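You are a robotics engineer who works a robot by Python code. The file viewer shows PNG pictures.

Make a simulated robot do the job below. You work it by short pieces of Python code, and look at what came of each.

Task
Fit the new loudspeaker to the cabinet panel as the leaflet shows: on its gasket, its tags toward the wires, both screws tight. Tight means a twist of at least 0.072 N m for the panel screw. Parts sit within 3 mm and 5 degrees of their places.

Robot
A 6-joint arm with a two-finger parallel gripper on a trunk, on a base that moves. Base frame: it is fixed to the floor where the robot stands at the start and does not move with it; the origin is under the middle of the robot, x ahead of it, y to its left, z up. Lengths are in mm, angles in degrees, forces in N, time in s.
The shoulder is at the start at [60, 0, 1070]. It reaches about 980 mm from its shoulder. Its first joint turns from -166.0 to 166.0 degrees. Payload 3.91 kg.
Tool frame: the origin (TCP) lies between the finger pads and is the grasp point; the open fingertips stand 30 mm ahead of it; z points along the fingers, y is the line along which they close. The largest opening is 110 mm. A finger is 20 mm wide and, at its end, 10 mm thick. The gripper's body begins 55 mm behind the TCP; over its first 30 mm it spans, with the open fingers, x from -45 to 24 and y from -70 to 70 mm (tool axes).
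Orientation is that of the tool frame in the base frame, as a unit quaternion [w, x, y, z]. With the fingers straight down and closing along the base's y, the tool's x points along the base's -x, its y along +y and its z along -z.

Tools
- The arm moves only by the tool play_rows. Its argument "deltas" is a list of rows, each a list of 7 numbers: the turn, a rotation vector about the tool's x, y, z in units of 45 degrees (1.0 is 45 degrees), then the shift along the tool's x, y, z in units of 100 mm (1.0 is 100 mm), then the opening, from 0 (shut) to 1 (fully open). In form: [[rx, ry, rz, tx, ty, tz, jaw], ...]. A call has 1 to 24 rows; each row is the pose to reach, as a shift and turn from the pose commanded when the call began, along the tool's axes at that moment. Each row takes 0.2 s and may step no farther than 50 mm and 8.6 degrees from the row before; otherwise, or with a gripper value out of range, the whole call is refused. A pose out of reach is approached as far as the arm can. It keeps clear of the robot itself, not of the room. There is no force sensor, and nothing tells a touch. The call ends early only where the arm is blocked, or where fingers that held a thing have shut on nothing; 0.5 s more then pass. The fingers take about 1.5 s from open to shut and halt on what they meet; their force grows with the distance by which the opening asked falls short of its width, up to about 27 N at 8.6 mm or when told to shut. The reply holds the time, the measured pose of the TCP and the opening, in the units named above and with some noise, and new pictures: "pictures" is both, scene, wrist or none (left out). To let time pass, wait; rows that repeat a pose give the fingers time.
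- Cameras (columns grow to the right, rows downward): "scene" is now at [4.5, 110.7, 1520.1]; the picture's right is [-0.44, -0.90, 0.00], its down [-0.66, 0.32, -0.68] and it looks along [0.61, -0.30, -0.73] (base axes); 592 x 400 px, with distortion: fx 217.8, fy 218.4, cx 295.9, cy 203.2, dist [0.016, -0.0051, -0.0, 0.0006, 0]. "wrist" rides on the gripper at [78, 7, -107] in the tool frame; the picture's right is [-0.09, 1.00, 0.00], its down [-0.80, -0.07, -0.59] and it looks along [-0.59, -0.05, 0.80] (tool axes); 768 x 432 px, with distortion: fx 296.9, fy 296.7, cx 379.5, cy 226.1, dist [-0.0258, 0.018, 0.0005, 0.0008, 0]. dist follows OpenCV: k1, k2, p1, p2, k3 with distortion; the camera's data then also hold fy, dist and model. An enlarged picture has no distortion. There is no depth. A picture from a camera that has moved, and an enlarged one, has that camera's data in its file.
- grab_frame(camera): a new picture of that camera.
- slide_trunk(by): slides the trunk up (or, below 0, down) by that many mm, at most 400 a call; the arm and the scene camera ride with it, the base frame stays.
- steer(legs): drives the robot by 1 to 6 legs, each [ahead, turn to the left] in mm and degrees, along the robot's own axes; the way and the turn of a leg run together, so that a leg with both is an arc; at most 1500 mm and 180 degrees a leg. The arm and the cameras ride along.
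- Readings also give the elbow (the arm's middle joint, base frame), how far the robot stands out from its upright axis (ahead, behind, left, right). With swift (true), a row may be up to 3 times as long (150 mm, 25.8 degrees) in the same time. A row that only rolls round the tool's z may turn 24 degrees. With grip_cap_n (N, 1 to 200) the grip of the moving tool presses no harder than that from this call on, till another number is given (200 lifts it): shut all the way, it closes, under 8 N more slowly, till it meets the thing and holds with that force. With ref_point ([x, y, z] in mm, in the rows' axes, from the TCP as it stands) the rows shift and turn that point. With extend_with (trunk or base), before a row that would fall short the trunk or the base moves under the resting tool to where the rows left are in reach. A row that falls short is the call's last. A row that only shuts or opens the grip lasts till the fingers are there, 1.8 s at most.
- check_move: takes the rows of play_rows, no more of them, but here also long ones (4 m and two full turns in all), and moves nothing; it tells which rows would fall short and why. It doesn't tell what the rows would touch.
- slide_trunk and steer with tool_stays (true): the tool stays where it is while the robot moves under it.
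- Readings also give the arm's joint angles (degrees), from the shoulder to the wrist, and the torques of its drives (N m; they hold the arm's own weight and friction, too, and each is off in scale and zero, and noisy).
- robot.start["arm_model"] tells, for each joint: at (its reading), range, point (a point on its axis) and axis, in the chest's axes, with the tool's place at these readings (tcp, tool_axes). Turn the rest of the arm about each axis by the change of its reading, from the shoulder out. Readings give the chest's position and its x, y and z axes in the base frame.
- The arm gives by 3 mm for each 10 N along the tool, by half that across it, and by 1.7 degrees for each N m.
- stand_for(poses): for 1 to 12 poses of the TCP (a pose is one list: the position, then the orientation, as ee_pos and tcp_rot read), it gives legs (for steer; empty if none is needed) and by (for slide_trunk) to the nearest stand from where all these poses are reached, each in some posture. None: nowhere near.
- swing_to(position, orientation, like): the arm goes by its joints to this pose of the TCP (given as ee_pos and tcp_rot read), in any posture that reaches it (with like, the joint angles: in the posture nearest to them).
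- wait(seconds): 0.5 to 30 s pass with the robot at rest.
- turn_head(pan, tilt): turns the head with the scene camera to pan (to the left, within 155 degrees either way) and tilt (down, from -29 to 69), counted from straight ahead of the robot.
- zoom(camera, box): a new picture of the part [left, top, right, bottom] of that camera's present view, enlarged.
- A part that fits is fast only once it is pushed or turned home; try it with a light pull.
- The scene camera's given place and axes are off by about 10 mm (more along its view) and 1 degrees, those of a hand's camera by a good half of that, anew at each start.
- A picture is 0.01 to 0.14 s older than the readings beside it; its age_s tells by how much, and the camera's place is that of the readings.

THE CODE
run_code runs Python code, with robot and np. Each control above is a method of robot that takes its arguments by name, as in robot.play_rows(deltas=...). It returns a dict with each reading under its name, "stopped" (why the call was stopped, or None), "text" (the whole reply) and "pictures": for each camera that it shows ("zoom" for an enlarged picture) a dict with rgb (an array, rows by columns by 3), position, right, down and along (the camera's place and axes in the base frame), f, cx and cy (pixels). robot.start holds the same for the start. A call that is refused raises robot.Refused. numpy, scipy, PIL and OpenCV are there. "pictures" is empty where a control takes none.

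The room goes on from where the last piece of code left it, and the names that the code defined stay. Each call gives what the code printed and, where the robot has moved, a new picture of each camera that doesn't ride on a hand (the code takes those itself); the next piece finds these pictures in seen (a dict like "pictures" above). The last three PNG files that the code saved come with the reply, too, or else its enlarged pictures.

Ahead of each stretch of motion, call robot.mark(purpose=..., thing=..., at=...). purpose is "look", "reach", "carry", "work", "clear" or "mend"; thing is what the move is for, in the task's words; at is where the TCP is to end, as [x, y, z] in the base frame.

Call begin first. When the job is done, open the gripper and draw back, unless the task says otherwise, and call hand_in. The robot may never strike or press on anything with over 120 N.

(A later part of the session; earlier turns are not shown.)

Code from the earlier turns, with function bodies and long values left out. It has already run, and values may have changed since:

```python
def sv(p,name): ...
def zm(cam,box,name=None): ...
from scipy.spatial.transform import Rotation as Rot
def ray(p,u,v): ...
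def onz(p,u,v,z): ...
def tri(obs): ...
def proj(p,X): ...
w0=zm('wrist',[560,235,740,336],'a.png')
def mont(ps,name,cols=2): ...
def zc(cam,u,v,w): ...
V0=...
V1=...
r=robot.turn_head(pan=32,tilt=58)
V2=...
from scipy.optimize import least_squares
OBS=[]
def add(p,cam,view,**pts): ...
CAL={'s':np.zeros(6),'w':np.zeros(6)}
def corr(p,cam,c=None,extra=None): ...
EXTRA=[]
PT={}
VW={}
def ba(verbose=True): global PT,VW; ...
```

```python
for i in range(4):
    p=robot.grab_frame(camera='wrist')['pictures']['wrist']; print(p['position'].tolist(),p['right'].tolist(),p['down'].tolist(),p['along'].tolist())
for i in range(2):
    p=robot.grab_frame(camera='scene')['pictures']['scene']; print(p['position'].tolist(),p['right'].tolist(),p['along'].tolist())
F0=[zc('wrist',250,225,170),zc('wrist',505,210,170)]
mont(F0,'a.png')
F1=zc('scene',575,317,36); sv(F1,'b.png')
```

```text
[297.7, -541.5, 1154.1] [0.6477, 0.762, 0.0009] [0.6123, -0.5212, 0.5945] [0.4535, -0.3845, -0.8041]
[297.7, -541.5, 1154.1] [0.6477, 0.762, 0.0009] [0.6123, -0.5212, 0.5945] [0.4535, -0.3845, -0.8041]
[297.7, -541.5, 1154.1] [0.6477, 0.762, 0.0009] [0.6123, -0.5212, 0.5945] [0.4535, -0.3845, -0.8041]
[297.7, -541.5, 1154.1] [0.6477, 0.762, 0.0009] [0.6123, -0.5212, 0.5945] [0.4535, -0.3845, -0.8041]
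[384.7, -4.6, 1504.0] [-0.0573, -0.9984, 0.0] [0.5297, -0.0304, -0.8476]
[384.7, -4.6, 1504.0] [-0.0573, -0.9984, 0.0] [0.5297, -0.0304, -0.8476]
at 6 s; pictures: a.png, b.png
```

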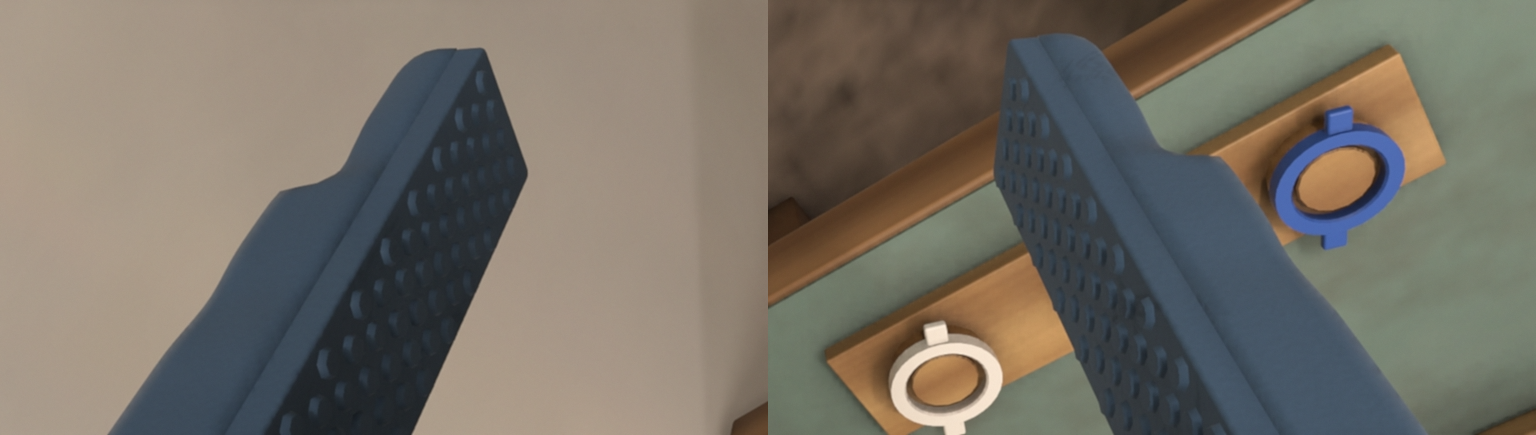

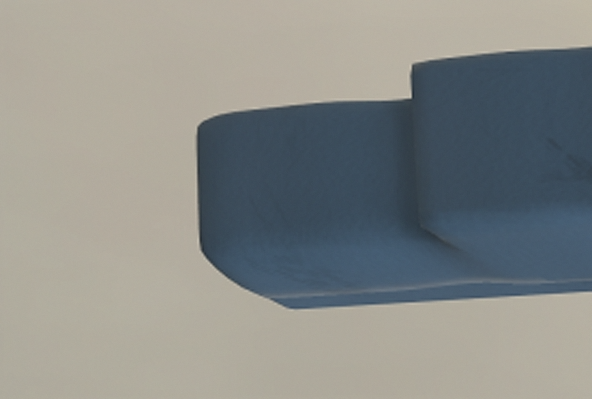

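```python
def q2R(q): return Rot.from_quat([q[1],q[2],q[3],q[0]]).as_matrix()
def R2q(R): q=Rot.from_matrix(R).as_quat(); return [q[3],q[0],q[1],q[2]]
def camA(p):
    A=np.array([p['right'],p['down'],p['along']]).T; U,_,Vt=np.linalg.svd(A); return U@Vt
MS=[]
def addmount(r,p):
    global MP,MR
    R=q2R(r['tcp_rot']); MS.append((R.T@(p['position']-np.array(r['ee_pos'])),R.T@camA(p)))
    MP=np.mean([m[0] for m in MS],0); MR=Rot.from_matrix([m[1] for m in MS]).mean().as_matrix()
addmount(robot.start,w0); addmount(r,F0[0]); print(MS)
def toolpose(p):
    R=camA(p)@MR.T; return np.array(p['position'])-R@MP,R
def intool(p):
    q=dict(p); q.update(position=MP.copy(),right=MR[:,0],down=MR[:,1],along=MR[:,2]); return q
FING=[(F0[0],(10,-55,30),(486,47)),(F0[0],(-10,-55,30),(529,173)),(F0[1],(10,55,30),(241,38)),(F0[1],(-10,55,30),(225,180))]
for p,X,uv in FING: print(X,onz(intool(p),*uv,30),onz(corr(intool(p),'w'),*uv,30))
def Rdown(psi):
    c,s=np.cos(np.radians(psi)),np.sin(np.radians(psi))
    x=np.array([c,s,0]);z=np.array([0,0,-1.]);return np.array([x,np.cross(z,x),z]).T
CMD={'p':toolpose(F0[0])[0],'R':toolpose(F0[0])[1],'jaw':1.0}
print(CMD)
from scipy.spatial.transform import Slerp
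def path(wps,step=45,ang=8.2,roll=None,smooth=True):
    # wps: list of (p,R,jaw_mm) ; returns absolute rows
    P=[CMD['p']];RR=[CMD['R']];J=[CMD['jaw']]
    for p,R,j in wps:
        P.append(P[-1] if p is None else np.array(p,float));RR.append(RR[-1] if R is None else R);J.append(J[-1] if j is None else j/110)
    L=[max(np.linalg.norm(P[i+1]-P[i])/step,np.degrees(Rot.from_matrix(RR[i].T@RR[i+1]).magnitude())/ang,1e-3) for i in range(len(wps))]
    T=np.concatenate([[0],np.cumsum(L)]); n=max(1,int(np.ceil(T[-1]-1e-6)))
    w=np.ones(n)
    if smooth and n>=3: w=np.concatenate([[.5],np.ones(n-1),[.6,.25]])
    t=np.minimum(np.cumsum(w)/w.sum()*T[-1],T[-1])
    sl=Slerp(T,Rot.from_matrix(RR)); P=np.array(P)
    return [(np.array([np.interp(x,T,P[:,k]) for k in range(3)]),sl(x).as_matrix(),float(np.interp(x,T,J))) for x in t]
def rel(rows):
    return [list(map(float,np.concatenate([np.degrees(Rot.from_matrix(CMD['R'].T@R).as_rotvec())/45,CMD['R'].T@(p-CMD['p'])/100,[j]]))) for p,R,j in rows]
LOG=[]
def status(r):
    global LAST,TP,TR,WP
    LAST=r; WP=robot.grab_frame(camera='wrist')['pictures']['wrist']; TP,TR=toolpose(WP); LOG.append((r,WP))
    print('t',r['t'],'stop',r['stopped'],'ee',r['ee_pos'],'cam-ee',TP,'err',TP-CMD['p'],'rot err',np.degrees(Rot.from_matrix(TR@CMD['R'].T).as_rotvec()),'grip',r['grip_width'])
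    print('   q',r['joint angles'],'tau',r['joint torques'],'chest',r['chest position'])
def play(rows,**kw):
    for i in range(0,len(rows),24):
        ch=rows[i:i+24]; r=robot.play_rows(deltas=rel(ch),**kw)
        if r['stopped']:
            status(r); print(r['text']); CMD.update(p=TP.copy(),R=TR.copy(),jaw=ch[-1][2]); raise RuntimeError('stopped')
        CMD.update(p=ch[-1][0].copy(),R=ch[-1][1].copy(),jaw=ch[-1][2])
    status(r); return r
def chk(rows):
    idx=np.unique(np.linspace(0,len(rows)-1,min(24,len(rows))).round().astype(int))
    print(robot.check_move(deltas=rel([rows[i] for i in idx]))['text'])
G=np.mean([PT[k] for k in('gFL','gFR','gNL','gNR')],0); print(G)
rows=path([((590,-330,990),Rdown(-160),None),((680,-110,920),Rdown(-118),None),((G[0],G[1],875),Rdown(-93.2),80)]); print(len(rows)); chk(rows)
```

```text
[(array([  76.59,    7.29, -105.57]), array([[-0.09, -0.8 , -0.59],
       [ 1.  , -0.07, -0.05],
       [-0.  , -0.59,  0.81]])), (array([  75.94,    5.46, -105.64]), array([[-0.09, -0.8 , -0.59],
       [ 1.  , -0.07, -0.05],
       [ 0.  , -0.6 ,  0.8 ]]))]
(10, -55, 30) [  6.84 -55.74  30.  ] [  7.14 -53.97  30.  ]
(-10, -55, 30) [-10.89 -55.79  30.  ] [-11.23 -54.06  30.  ]
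(10, 55, 30) [ 7.24 47.38 30.  ] [ 6.94 52.92 30.  ]
(-10, 55, 30) [-11.31  47.31  30.  ] [-12.47  52.9   30.  ]
{'p': array([ 356.44, -590.76, 1048.59]), 'R': array([[-0.82,  0.58,  0.  ],
       [ 0.58,  0.82, -0.  ],
       [-0.  ,  0.  , -1.  ]]), 'jaw': 1.0}
[672.08  71.02 775.  ]
20
every row is in reach
at 6 s; pictures: scene
```

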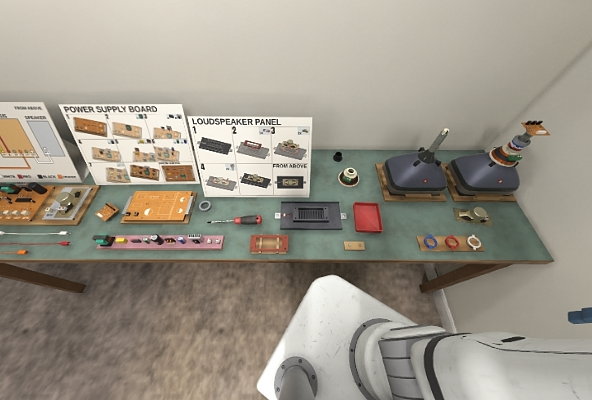

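```python
def zat(cam,X,w):
    p=robot.grab_frame(camera=cam)['pictures'][cam]; u,v=proj(corr(p,cam[0]),X); return zc(cam,u,v,w)
robot.mark(purpose='reach',thing='gasket',at=[672,71,798])
play(path([((570,-370,1000),Rdown(-168),None),((660,-180,945),Rdown(-128),None)]))
W1={'full':WP,'screws':zat('wrist',(651,-228,770),128),'panel':zat('wrist',(779,-85,782),170)}
play(path([((G[0],G[1],860),Rdown(-93.2),80)]))
W2={'full':WP,'gR':zat('wrist',(669,14,775),160),'gL':zat('wrist',(675,128,775),160)}
mont([W1['full'],W2['full']],'a.png'); mont([W1['screws'],W1['panel'],W2['gR'],W2['gL']],'b.png')
```

```text
t 9.2 stop None ee [659.9, -179.1, 943.1] cam-ee [ 658.13 -180.8   943.79] err [-1.87 -0.8  -1.21] rot err [-0.05  0.29 -0.09] grip 110.1
   q [-39.2, 11.5, 0.0, 139.7, -0.3, 29.1, -47.6] tau [1.44, -7.14, 0.34, -7.27, -0.02, -0.03, 0.11] chest [283.5, -166.4, 1069.5]
t 11.2 stop None ee [670.0, 71.2, 857.5] cam-ee [670.25  69.81 859.85] err [-1.83 -1.21 -0.15] rot err [-0.16  0.19  0.1 ] grip 81.5
   q [-74.2, 32.9, 0.0, 123.0, -0.2, 24.3, -47.7] tau [1.08, -11.87, 0.54, -6.12, 0.01, -0.03, 0.08] chest [283.6, -166.5, 1069.5]
at 11 s; pictures: scene, a.png, b.png
```

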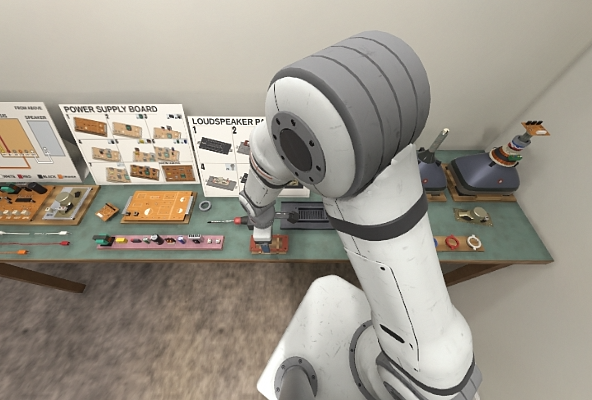

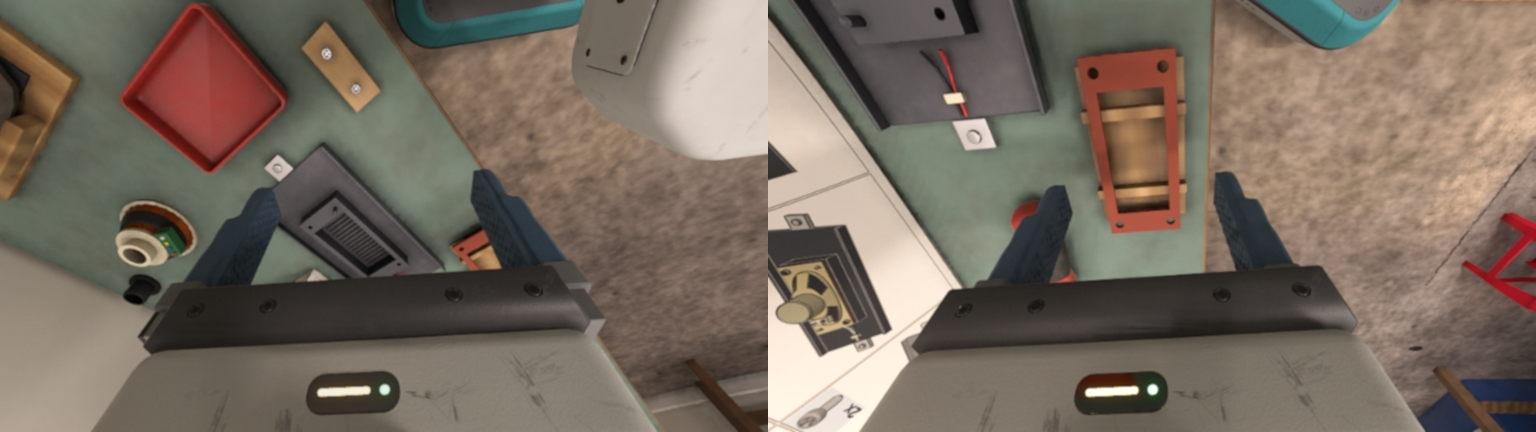

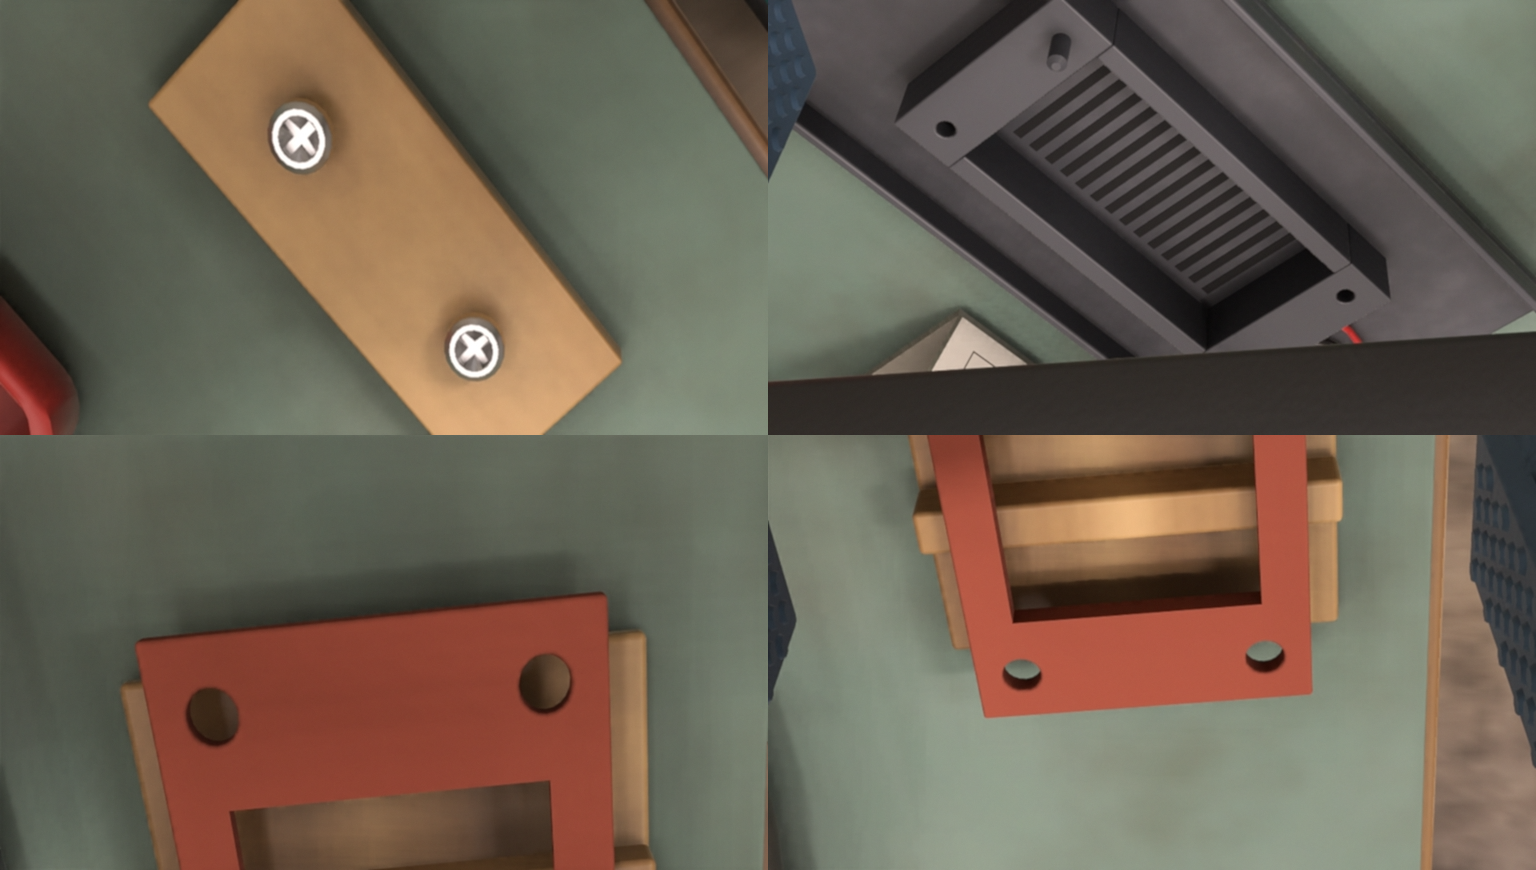

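```python
add(W1['screws'],'w','w1',s2=(298.5,139),s1=(474,351),bFR=(149,104),bNL=(622,362))
add(W1['panel'],'w','w1',hB=(178,129),hA=(577.5,295.5),pB=(289,66))
add(W2['gR'],'w','w2',gFR=(213,281),gNR=(545.5,248))
add(W2['gL'],'w','w2',gFL=(254.5,239),gNL=(497,221))
W2['pan']=zm('wrist',[60,0,220,90]); W2['f0']=zc('wrist',290,205,128); W2['f1']=zc('wrist',455,195,128)
V3={'hand':zc('scene',266,238,60)}
mont([W2['pan'],V3['hand'],W2['f0'],W2['f1']],'a.png')
for r_,p in LOG: addmount(r_,p)
for m in MS: print(m[0],np.degrees(Rot.from_matrix(m[1]@MR.T).as_rotvec()))
```

```text
[  76.59    7.29 -105.57] [-0.08  0.12 -0.09]
[  75.94    5.46 -105.64] [ 0.06 -0.1   0.11]
[  78.78    6.74 -106.22] [ 0.05 -0.03 -0.05]
[  77.63    6.05 -107.96] [-0.03  0.02  0.03]
at 11 s; pictures: a.png
```

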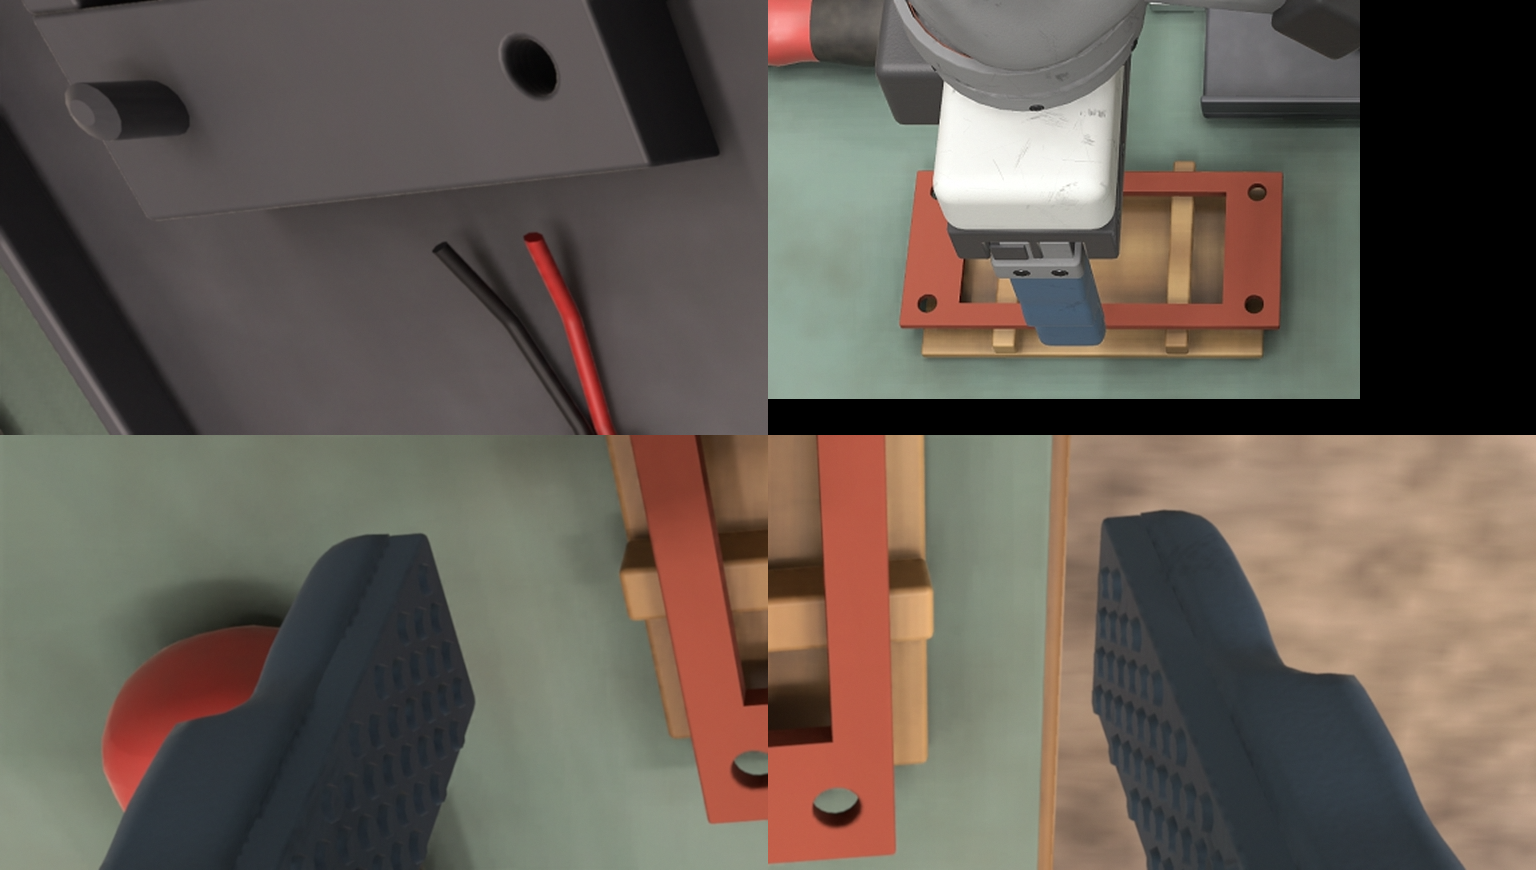

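```python
MP=np.array([77.8,6.8,-106.9]); MRfix=MR.copy()
add(W2['pan'],'w','w2',hA=(530,66),pA=(81,110))
add(V3['hand'],'s','s2',gFR=(489.5,192),gNR=(486,304),gNL=(159,303))
FING=[(F0[0],1,-55.05,(486,47)),(F0[0],-1,-55.05,(529,173)),(F0[1],1,55.05,(241,38)),(F0[1],-1,55.05,(225,180)),
      (W2['f0'],1,-40.75,(426,97)),(W2['f0'],-1,-40.75,(476,266)),(W2['f1'],1,40.75,(333,83)),(W2['f1'],-1,40.75,(324,268))]
def fing_res(cal,pts,vw):
    out=[]
    for p,sx,y,uv in FING:
        e=onz(corr(intool(p),'w',cal['w']),*uv,30)-(sx*9.7,y,30); out+=[e[0]/.4,e[1]/.4]
    return out
def flat_res(cal,pts,vw):
    g=[pts[k][2] for k in('gFL','gFR','gNL','gNR')]; b=[pts[k][2] for k in('bFL','bFR','bNL','bNR')];k=[pts[k][2] for k in('kFL','kNL','kNR')]
    return list((np.array(g)-np.mean(g))/.15)+list((np.array(b)-np.mean(b))/.2)+list((np.array(k)-np.mean(k))/.2)+[(pts['hA'][2]-pts['hB'][2])/.1,(pts['pA'][2]-pts['pB'][2])/.1]
EXTRA[:]=[fing_res,flat_res]
ba(); print(np.array(fing_res(CAL,PT,VW))*.4); print(VW)
```

```text
big s1 bNL [-2.38 -0.95]
cost 19.067856187458226 cal {'s': array([-0.2 ,  0.21, -0.42, -3.91,  5.05,  4.87]), 'w': array([ -0.82,   0.48,   0.11,   2.49,  -2.71, -10.11])} sd {'s': array([0.11, 0.08, 0.1 , 0.95, 1.76, 1.2 ]), 'w': array([0.16, 0.13, 0.12, 0.44, 0.5 , 0.49])}
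bFL [ 669.75 -192.79  764.07] [0.6  0.48 1.03]
bFR [ 665.91 -262.51  764.15] [0.62 0.53 1.04]
bNL [ 639.76 -191.07  763.98] [0.53 0.45 1.01]
bNR [ 636.22 -261.11  764.09] [0.62 0.55 1.04]
gFL [697.36 129.38 774.59] [0.51 0.7  0.79]
gFR [691.39  15.19 774.61] [0.44 0.49 0.79]
gNL [655.43 131.65 774.6 ] [0.48 0.66 0.78]
gNR [649.45  17.44 774.59] [0.42 0.47 0.79]
hA [762.98 -24.62 780.72] [0.6  0.53 0.97]
hB [ 798.99 -141.11  780.72] [0.77 0.57 0.97]
hang [764.59 115.73 788.82] [1.4  0.77 1.86]
kFL [ 781.52 -652.94  758.61] [1.66 1.99 2.24]
kM [ 746.58 -702.21  798.77] [1.76 2.36 2.44]
kNL [ 740.49 -643.01  758.61] [1.56 1.94 2.24]
kNR [ 713.48 -754.01  758.61] [1.61 2.31 2.25]
pA [805.19 -27.03 791.53] [0.81 0.58 0.99]
pB [ 756.7  -138.89  791.53] [0.7  0.53 0.99]
s1 [ 654.05 -208.77  772.01] [0.55 0.46 1.03]
s2 [ 652.21 -244.92  771.93] [0.58 0.49 1.14]
tip [769.82 306.36 764.21] [1.13 1.11 1.34]
[-0.18  0.21  0.2   0.09  0.29 -0.06 -0.32  0.03 -0.09 -0.23  0.33 -0.12  0.06 -0.01 -0.28  0.14]
{'s0': array([-0.02, -0.01,  0.  , -1.43, -0.19,  0.08]), 's1': array([ 0.05,  0.01, -0.02,  0.01,  0.04, -0.05]), 's2': array([ 0.  , -0.03,  0.02,  0.05, -0.01, -0.01]), 'w0': array([ 0.  ,  0.  , -0.01, -0.57, -0.09, -0.02]), 'w1': array([ 0.01, -0.02,  0.  ,  0.05,  0.02,  0.15]), 'w2': array([-0.  ,  0.02, -0.  , -0.07, -0.04, -0.12])}
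at 11 s; pictures: none, as the robot has not moved
```

```python
def C(p,cam,view=None): return corr(p,cam,extra=VW.get(view))
p=C(W2['gR'],'w','w2')
for uv in [(136,646-435),(608,599-435),(230,811-435),(550,781-435),(186,716-435),(240,716-435)]: print('g',onz(p,*uv,774.6))
p=C(W2['gL'],'w','w2')
for uv in [(985-768,717-435),(1312-768,693-435)]: print('g',onz(p,*uv,774.6))
a=onz(p,1140-768,613-435,774.6); o,d=ray(p,1140-768,600-435); print('inner edge',a,o+d*(a[1]-o[1])/d[1])
p=C(W2['pan'],'w','w2')
for uv in [(149,218),(650,167),(501,55),(558,80)]: print('frame',onz(p,*uv,780.7))
a=onz(p,650,167,780.7); o,d=ray(p,719,154); print('frame foot',o+d*(a[0]-o[0])/d[0])
print('pin',onz(p,130,80,786),onz(p,150,138,786))
p=C(V2['panel'],'s','s2')
for uv in [(75,106),(506,107),(74,277),(521,278)]: print('frame',onz(p,*uv,780.7))
```

```text
g [698.8    6.35 774.6 ]
g [641.     9.53 774.6 ]
g [691.98  26.43 774.6 ]
g [650.12  28.75 774.6 ]
g [694.76  14.74 774.6 ]
g [688.03  15.69 774.6 ]
g [705.79 137.72 774.6 ]
g [648.02 140.93 774.6 ]
inner edge [675.41 119.73 774.6 ] [675.39 119.73 770.68]
frame [814.18 -17.47 780.7 ]
frame [754.76 -14.06 780.7 ]
frame [765.55 -25.95 780.7 ]
frame [760.65 -23.02 780.7 ]
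frame foot [754.76 -14.19 763.01]
pin [802.76 -29.09 786.  ] [804.35 -24.12 786.  ]
frame [814.06 -17.53 780.7 ]
frame [ 807.2  -151.43  780.7 ]
frame [754.46 -14.49 780.7 ]
frame [ 747.56 -148.13  780.7 ]
at 11 s; pictures: none, as the robot has not moved
```

```python
def sync():
    global TP,TR
    TP,TR=toolpose(robot.grab_frame(camera='wrist')['pictures']['wrist']); CMD.update(p=TP.copy(),R=TR.copy())
def grip(mm,n=1,**kw): return play([(CMD['p'],CMD['R'],mm/110)]*n,**kw)
sync()
robot.mark(purpose='reach',thing='gasket',at=[673.4,73.4,800])
play(path([((673.4,73.4,800),Rdown(-93.0),70)],step=20))
W3={'full':WP,'gR':zat('wrist',(670,16,775),192),'f':zc('wrist',372,205,192)}
V4={'hand':zc('scene',269,244,48)}
mont([W3['full'],W3['gR'],W3['f'],V4['hand']],'a.png')
```

```text
t 12.7 stop None ee [673.6, 73.7, 800.1] cam-ee [673.65  74.11 800.03] err [0.25 0.71 0.03] rot err [ 0.2  -0.28 -0.05] grip 69.2
   q [-74.2, 40.9, 0.0, 121.8, -0.1, 17.0, -47.8] tau [1.35, -13.36, 0.65, -5.28, -0.04, 0.07, 0.16] chest [283.6, -166.4, 1069.5]
at 13 s; pictures: scene, a.png
```

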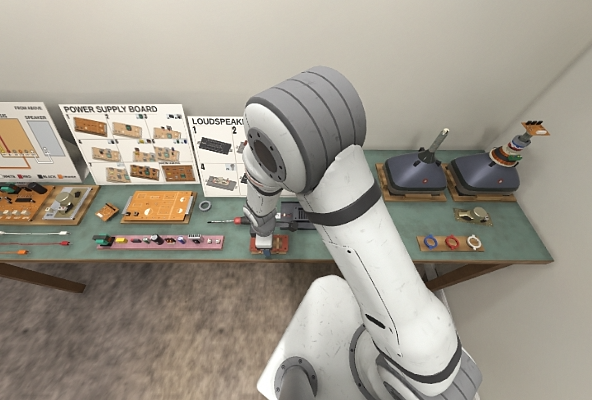

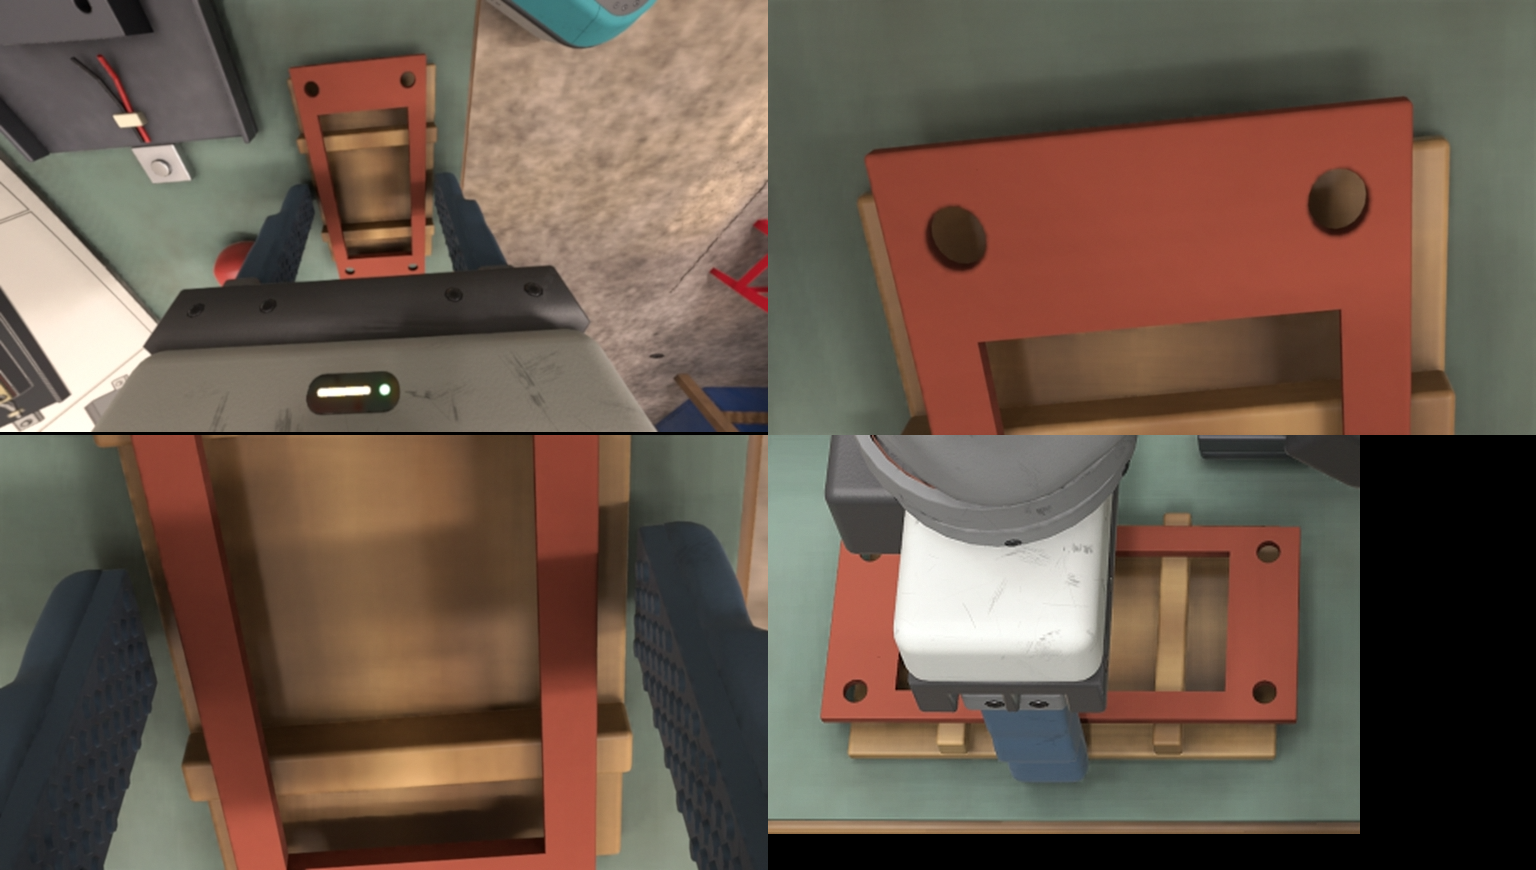

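```python
add(W3['gR'],'w','w3',gFR=(188.5,238),gNR=(571,201))
ba(False); print(PT['gFR'],PT['gNR'],PT['hA'],PT['hB'])
if PT['gFR'][2]>773.3:
    grip(0,grip_cap_n=14)
    W4={'full':WP,'gR':zat('wrist',(670,16,775),192),'gL':zat('wrist',(676,130,775),128),'f':zc('wrist',372,205,192)}
    mont(list(W4.values()),'a.png')
```

```text
big s1 bNL [-2.37 -0.93]
cost 19.69512661776915 cal {'s': array([-0.19,  0.22, -0.42, -3.96,  5.13,  4.85]), 'w': array([ -0.81,   0.44,   0.11,   2.59,  -2.68, -10.09])} sd {'s': array([0.11, 0.08, 0.1 , 0.94, 1.73, 1.15]), 'w': array([0.14, 0.12, 0.11, 0.4 , 0.44, 0.48])}
[691.51  15.14 774.43] [649.63  17.34 774.4 ] [763.11 -24.73 780.66] [ 799.1  -141.23  780.66]
t 13.8 stop None ee [673.6, 73.8, 799.9] cam-ee [673.78  74.19 799.81] err [ 0.38  0.79 -0.19] rot err [ 0.19 -0.24 -0.05] grip 57.4
   q [-74.2, 40.9, 0.0, 121.7, 0.0, 17.0, -47.9] tau [1.49, -12.95, 0.48, -5.18, -0.05, 0.04, 0.13] chest [283.6, -166.4, 1069.5]
at 14 s; pictures: scene, a.png
```

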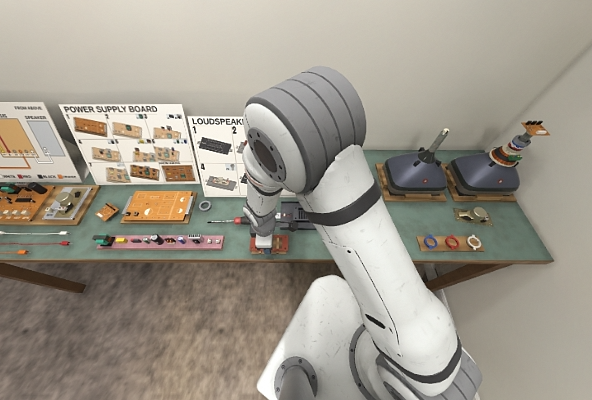

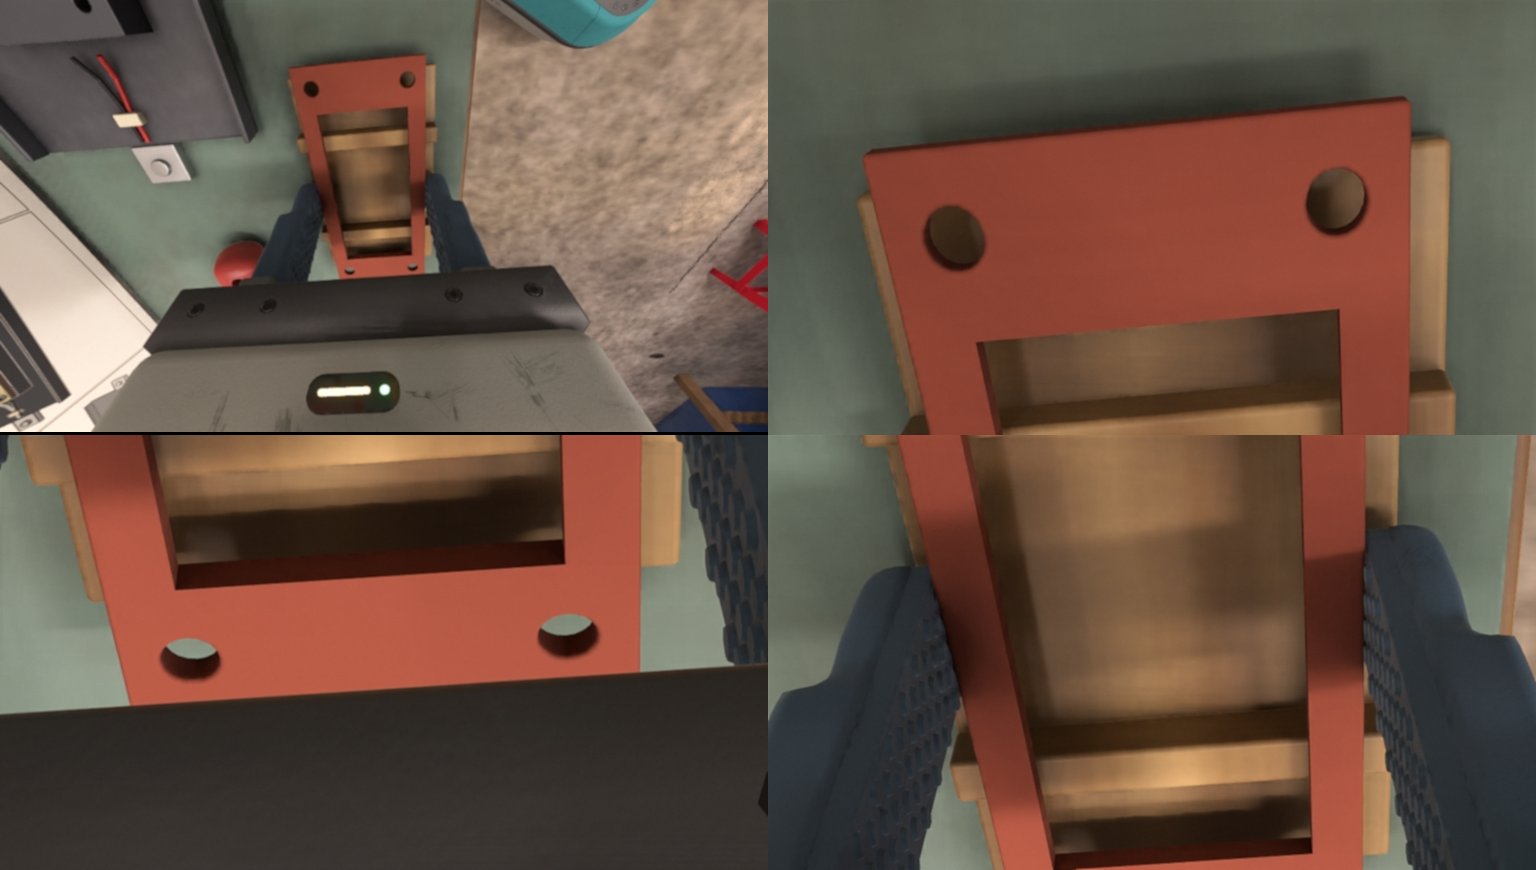

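```python
PC=(PT['hA']+PT['hB'])/2; print(PC)
robot.mark(purpose='carry',thing='gasket',at=[781,-83,811])
play(path([((676,70,828),None,None),((715,15,850),None,None),((770,-70,842),Rdown(-93.15),None),((PC[0],PC[1],826),None,None)],step=30))
W5={'full':WP,'gR':zm('wrist',[264,30,456,138]),'gL':zc('wrist',380,262,128)}
V5={'p':zc('scene',311,212,48)}
mont(list(W5.values())+[V5['p']],'a.png')
```

```text
[781.1  -82.98 780.66]
t 16.3 stop None ee [780.7, -82.5, 825.6] cam-ee [781.49 -83.45 824.48] err [ 0.39 -0.47 -1.52] rot err [ 0.23 -0.32  0.05] grip 57.3
   q [-50.0, 39.2, 0.0, 117.7, 0.2, 22.8, -72.3] tau [1.84, -13.04, 0.26, -6.31, -0.2, -0.03, 0.1] chest [283.6, -166.4, 1069.5]
at 16 s; pictures: scene, a.png
```

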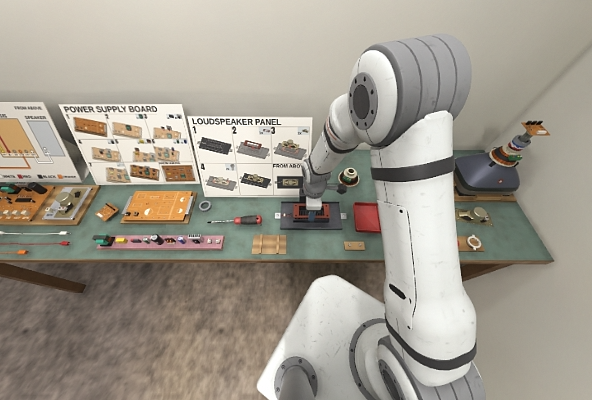

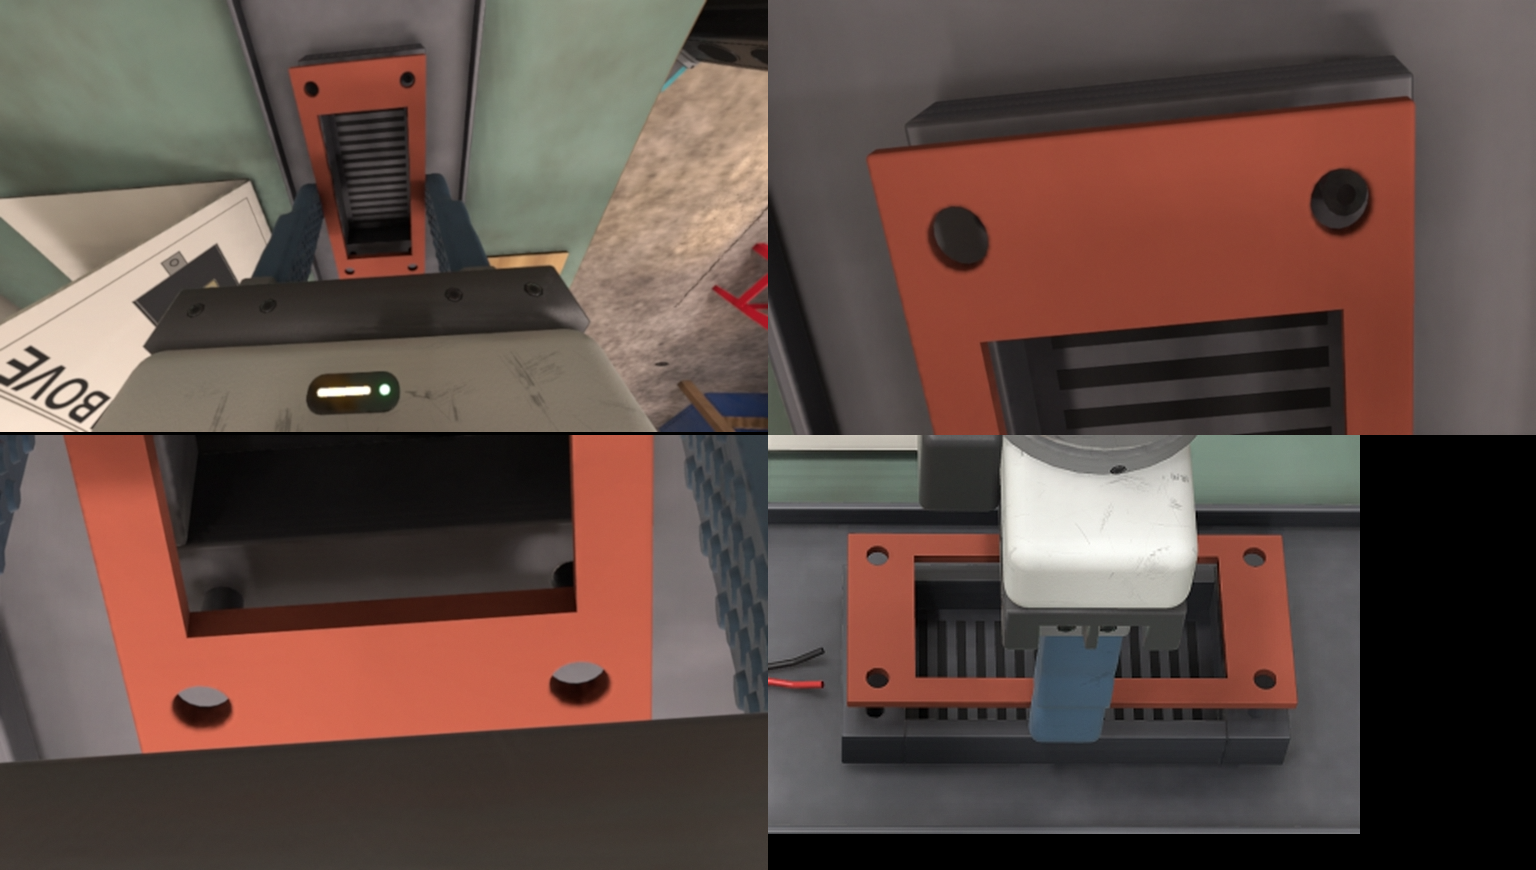

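```python
add(W5['gR'],'w','w5',pB=(577,193)); ba(False)
a=C(W5['gR'],'w','w5');b=C(W5['gL'],'w','w5');s=C(V5['p'],'s','s2')
for n,o in dict(pB=[(a,572,202),(s,497,244.5)],hB=[(a,190.5,237.5),(s,486,122)],pA=[(b,202,272),(s,109.5,121)],hA=[(b,580,248),(s,109.5,243)]).items():
    X,e=tri(o); print(n,X,e,'offset',X-PT[n], onz(*o[0],TP[2]-25.4)-PT[n])
```

```text
big s1 bNL [-2.37 -0.9 ]
cost 20.178760044739548 cal {'s': array([-0.19,  0.24, -0.39, -4.04,  5.15,  4.62]), 'w': array([ -0.76,   0.42,   0.15,   2.63,  -2.54, -10.07])} sd {'s': array([0.11, 0.08, 0.09, 0.93, 1.73, 1.08]), 'w': array([0.13, 0.11, 0.1 , 0.4 , 0.41, 0.48])}
pB [ 757.89 -139.99  798.48] [0.04, 0.04] offset [ 1.06 -0.7   7.28] [ 1.12 -0.79  7.87]
hB [ 799.8  -142.21  798.79] [0.21, 0.21] offset [ 0.59 -0.72 18.48] [ 0.35 -0.92 18.77]
pA [806.08 -27.87 798.22] [0.18, 0.18] offset [ 0.56 -0.52  7.  ] [ 0.14 -1.53  7.87]
hA [763.95 -25.66 798.27] [0.18, 0.18] offset [ 0.68 -0.76 17.96] [ 0.56 -1.74 18.77]
at 16 s; pictures: none, as the robot has not moved
```

```python
p0=CMD['p']+[-0.75,0.7,0]
play([(p0+[0,0,-dz],CMD['R'],0) for dz in (1,2.5,5,8,11,13.2,14.2)])
W6={'full':WP,'gR':zm('wrist',[264,30,456,138]),'gL':zc('wrist',380,262,128)}
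V6={'p':zc('scene',311,212,48)}
mont(list(W6.values())+[V6['p']],'a.png')
```

```text
t 17.9 stop None ee [780.0, -81.5, 814.2] cam-ee [780.66 -81.75 813.34] err [0.31 0.54 1.54] rot err [ 0.17 -0.03  0.12] grip 57.3
   q [-50.1, 40.8, 0.0, 117.3, 0.2, 21.9, -72.2] tau [1.98, -11.51, 0.48, -5.4, -0.05, -0.19, 0.08] chest [283.4, -166.5, 1069.7]
at 18 s; pictures: scene, a.png
```

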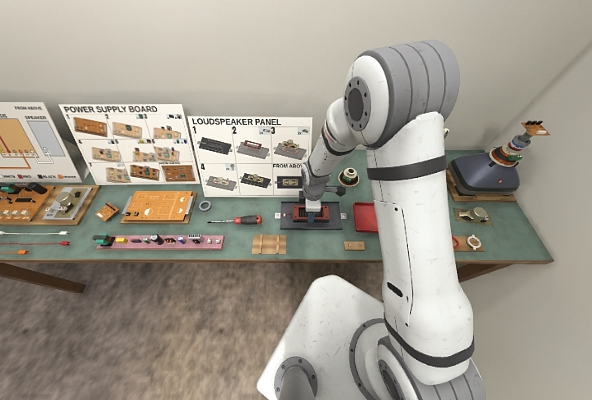

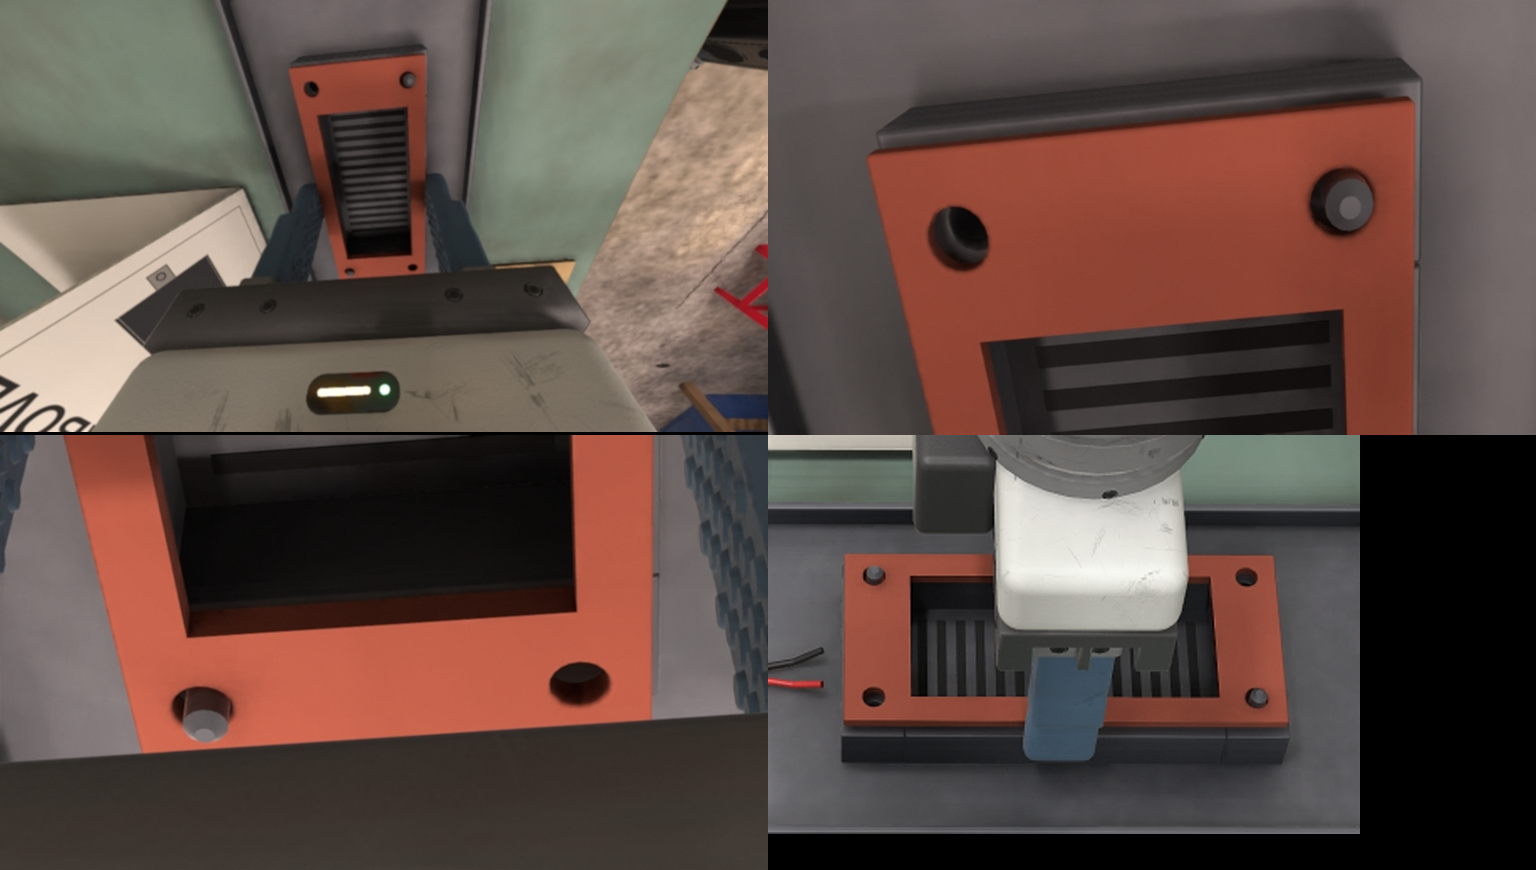

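```python
def now():
    global TP,TR,WP
    WP=robot.grab_frame(camera='wrist')['pictures']['wrist']; TP,TR=toolpose(WP)
    print('now',TP,'err',TP-CMD['p'],np.degrees(Rot.from_matrix(TR@CMD['R'].T).as_rotvec()))
now()
a=C(W6['gR'],'w');b=C(W6['gL'],'w');s=C(V6['p'],'s','s2')
print(tri([(a,190.5,237.5),(s,478.5,142)]),tri([(b,580,248),(s,105.5,261.5)]))
print(tri([(a,583,208),(s,491,257)]),tri([(b,205,300),(s,106,135)]),PT['pB'],PT['pA'],PT['hA'])
```

```text
now [780.66 -81.75 813.34] err [0.31 0.54 1.54] [ 0.17 -0.03  0.12]
(array([ 798.46, -141.05,  789.44]), [0.21, 0.21]) (array([763.16, -24.74, 787.88]), [0.49, 0.49])
(array([ 756.38, -138.92,  793.57]), [0.12, 0.12]) (array([804.51, -26.98, 792.05]), [0.59, 0.59]) [ 756.83 -139.29  791.2 ] [805.51 -27.34 791.21] [763.27 -24.9  780.31]
at 18 s; pictures: none, as the robot has not moved
```

```python
AM=robot.start['arm_model']
def fk(q,chest=None,axes=None):
    T=np.eye(4)
    for i in range(7):
        ax=np.array(AM['axis'][i]); 
        if np.linalg.norm(ax)<.5: continue
        R=Rot.from_rotvec(ax/np.linalg.norm(ax)*np.radians(q[i]-AM['at'][i])).as_matrix(); pt=np.array(AM['point'][i])
        M=np.eye(4);M[:3,:3]=R;M[:3,3]=pt-R@pt; T=T@M
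    p=T[:3,:3]@AM['tcp']+T[:3,3]; R=T[:3,:3]@np.array(AM['tool_axes']).T
    A=np.array(LAST['chest axes'] if axes is None else axes).T; c=np.array(LAST['chest position'] if chest is None else chest)
    return c+A@p,A@R
for r_,p in LOG:
    a,b=fk(r_['joint angles'],r_['chest position'],r_['chest axes']); t,R=toolpose(p)
    print(t,'fk-cam',a-t,'ee-cam',np.array(r_['ee_pos'])-t,np.degrees(Rot.from_matrix(b@R.T).as_rotvec()),np.degrees(Rot.from_matrix(q2R(r_['tcp_rot'])@R.T).as_rotvec()))
a=C(W6['gR'],'w');b=C(W6['gL'],'w')
print(onz(a,583,208,791.2)-PT['pB'],onz(b,205,300,791.2)-PT['pA'])
```

```text
[ 659.39 -179.86  942.47] fk-cam [-0.55  1.14  0.6 ] ee-cam [0.51 0.76 0.63] [-0.12 -0.02 -0.03] [ 0.    0.06 -0.05]
[670.75  71.3  858.53] fk-cam [-0.75  0.42 -0.89] ee-cam [-0.75 -0.1  -1.03] [-0.01 -0.09 -0.01] [ 0.01 -0.03  0.03]
[673.65  74.11 800.03] fk-cam [-0.84  0.22  0.2 ] ee-cam [-0.05 -0.41  0.07] [-0.04  0.02 -0.05] [ 0.03  0.03 -0.03]
[673.78  74.19 799.81] fk-cam [-0.29  0.81  0.68] ee-cam [-0.18 -0.39  0.09] [ 0.06 -0.07 -0.05] [ 0.04 -0.01 -0.03]
[781.49 -83.45 824.48] fk-cam [-1.23  0.99  0.69] ee-cam [-0.79  0.95  1.12] [-0.08  0.05  0.02] [0.   0.07 0.03]
[780.66 -81.75 813.34] fk-cam [-0.78 -0.05  0.48] ee-cam [-0.66  0.25  0.86] [-0.1   0.03 -0.05] [-0.01  0.03 -0.13]
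[-0.69  0.77 -0.  ] [-1.34  0.8  -0.01]
at 18 s; pictures: none, as the robot has not moved
```

```python
play([(CMD['p']+[0,0,-dz],CMD['R'],0) for dz in (1.2,2)])
W7={'full':WP,'gR':zm('wrist',[264,30,456,138]),'gL':zc('wrist',380,262,128)}
V7={'p':zc('scene',311,212,48)}
mont(list(W7.values())+[V7['p']],'a.png')
```

```text
t 18.4 stop None ee [780.0, -81.5, 814.2] cam-ee [780.64 -81.71 813.39] err [0.28 0.57 3.59] rot err [ 0.14 -0.01  0.11] grip 57.3
   q [-50.2, 40.9, 0.0, 117.2, 0.2, 21.9, -72.1] tau [1.57, -9.8, 0.27, -4.52, -0.13, -0.34, 0.06] chest [283.8, -166.1, 1069.6]
at 18 s; pictures: scene, a.png
```

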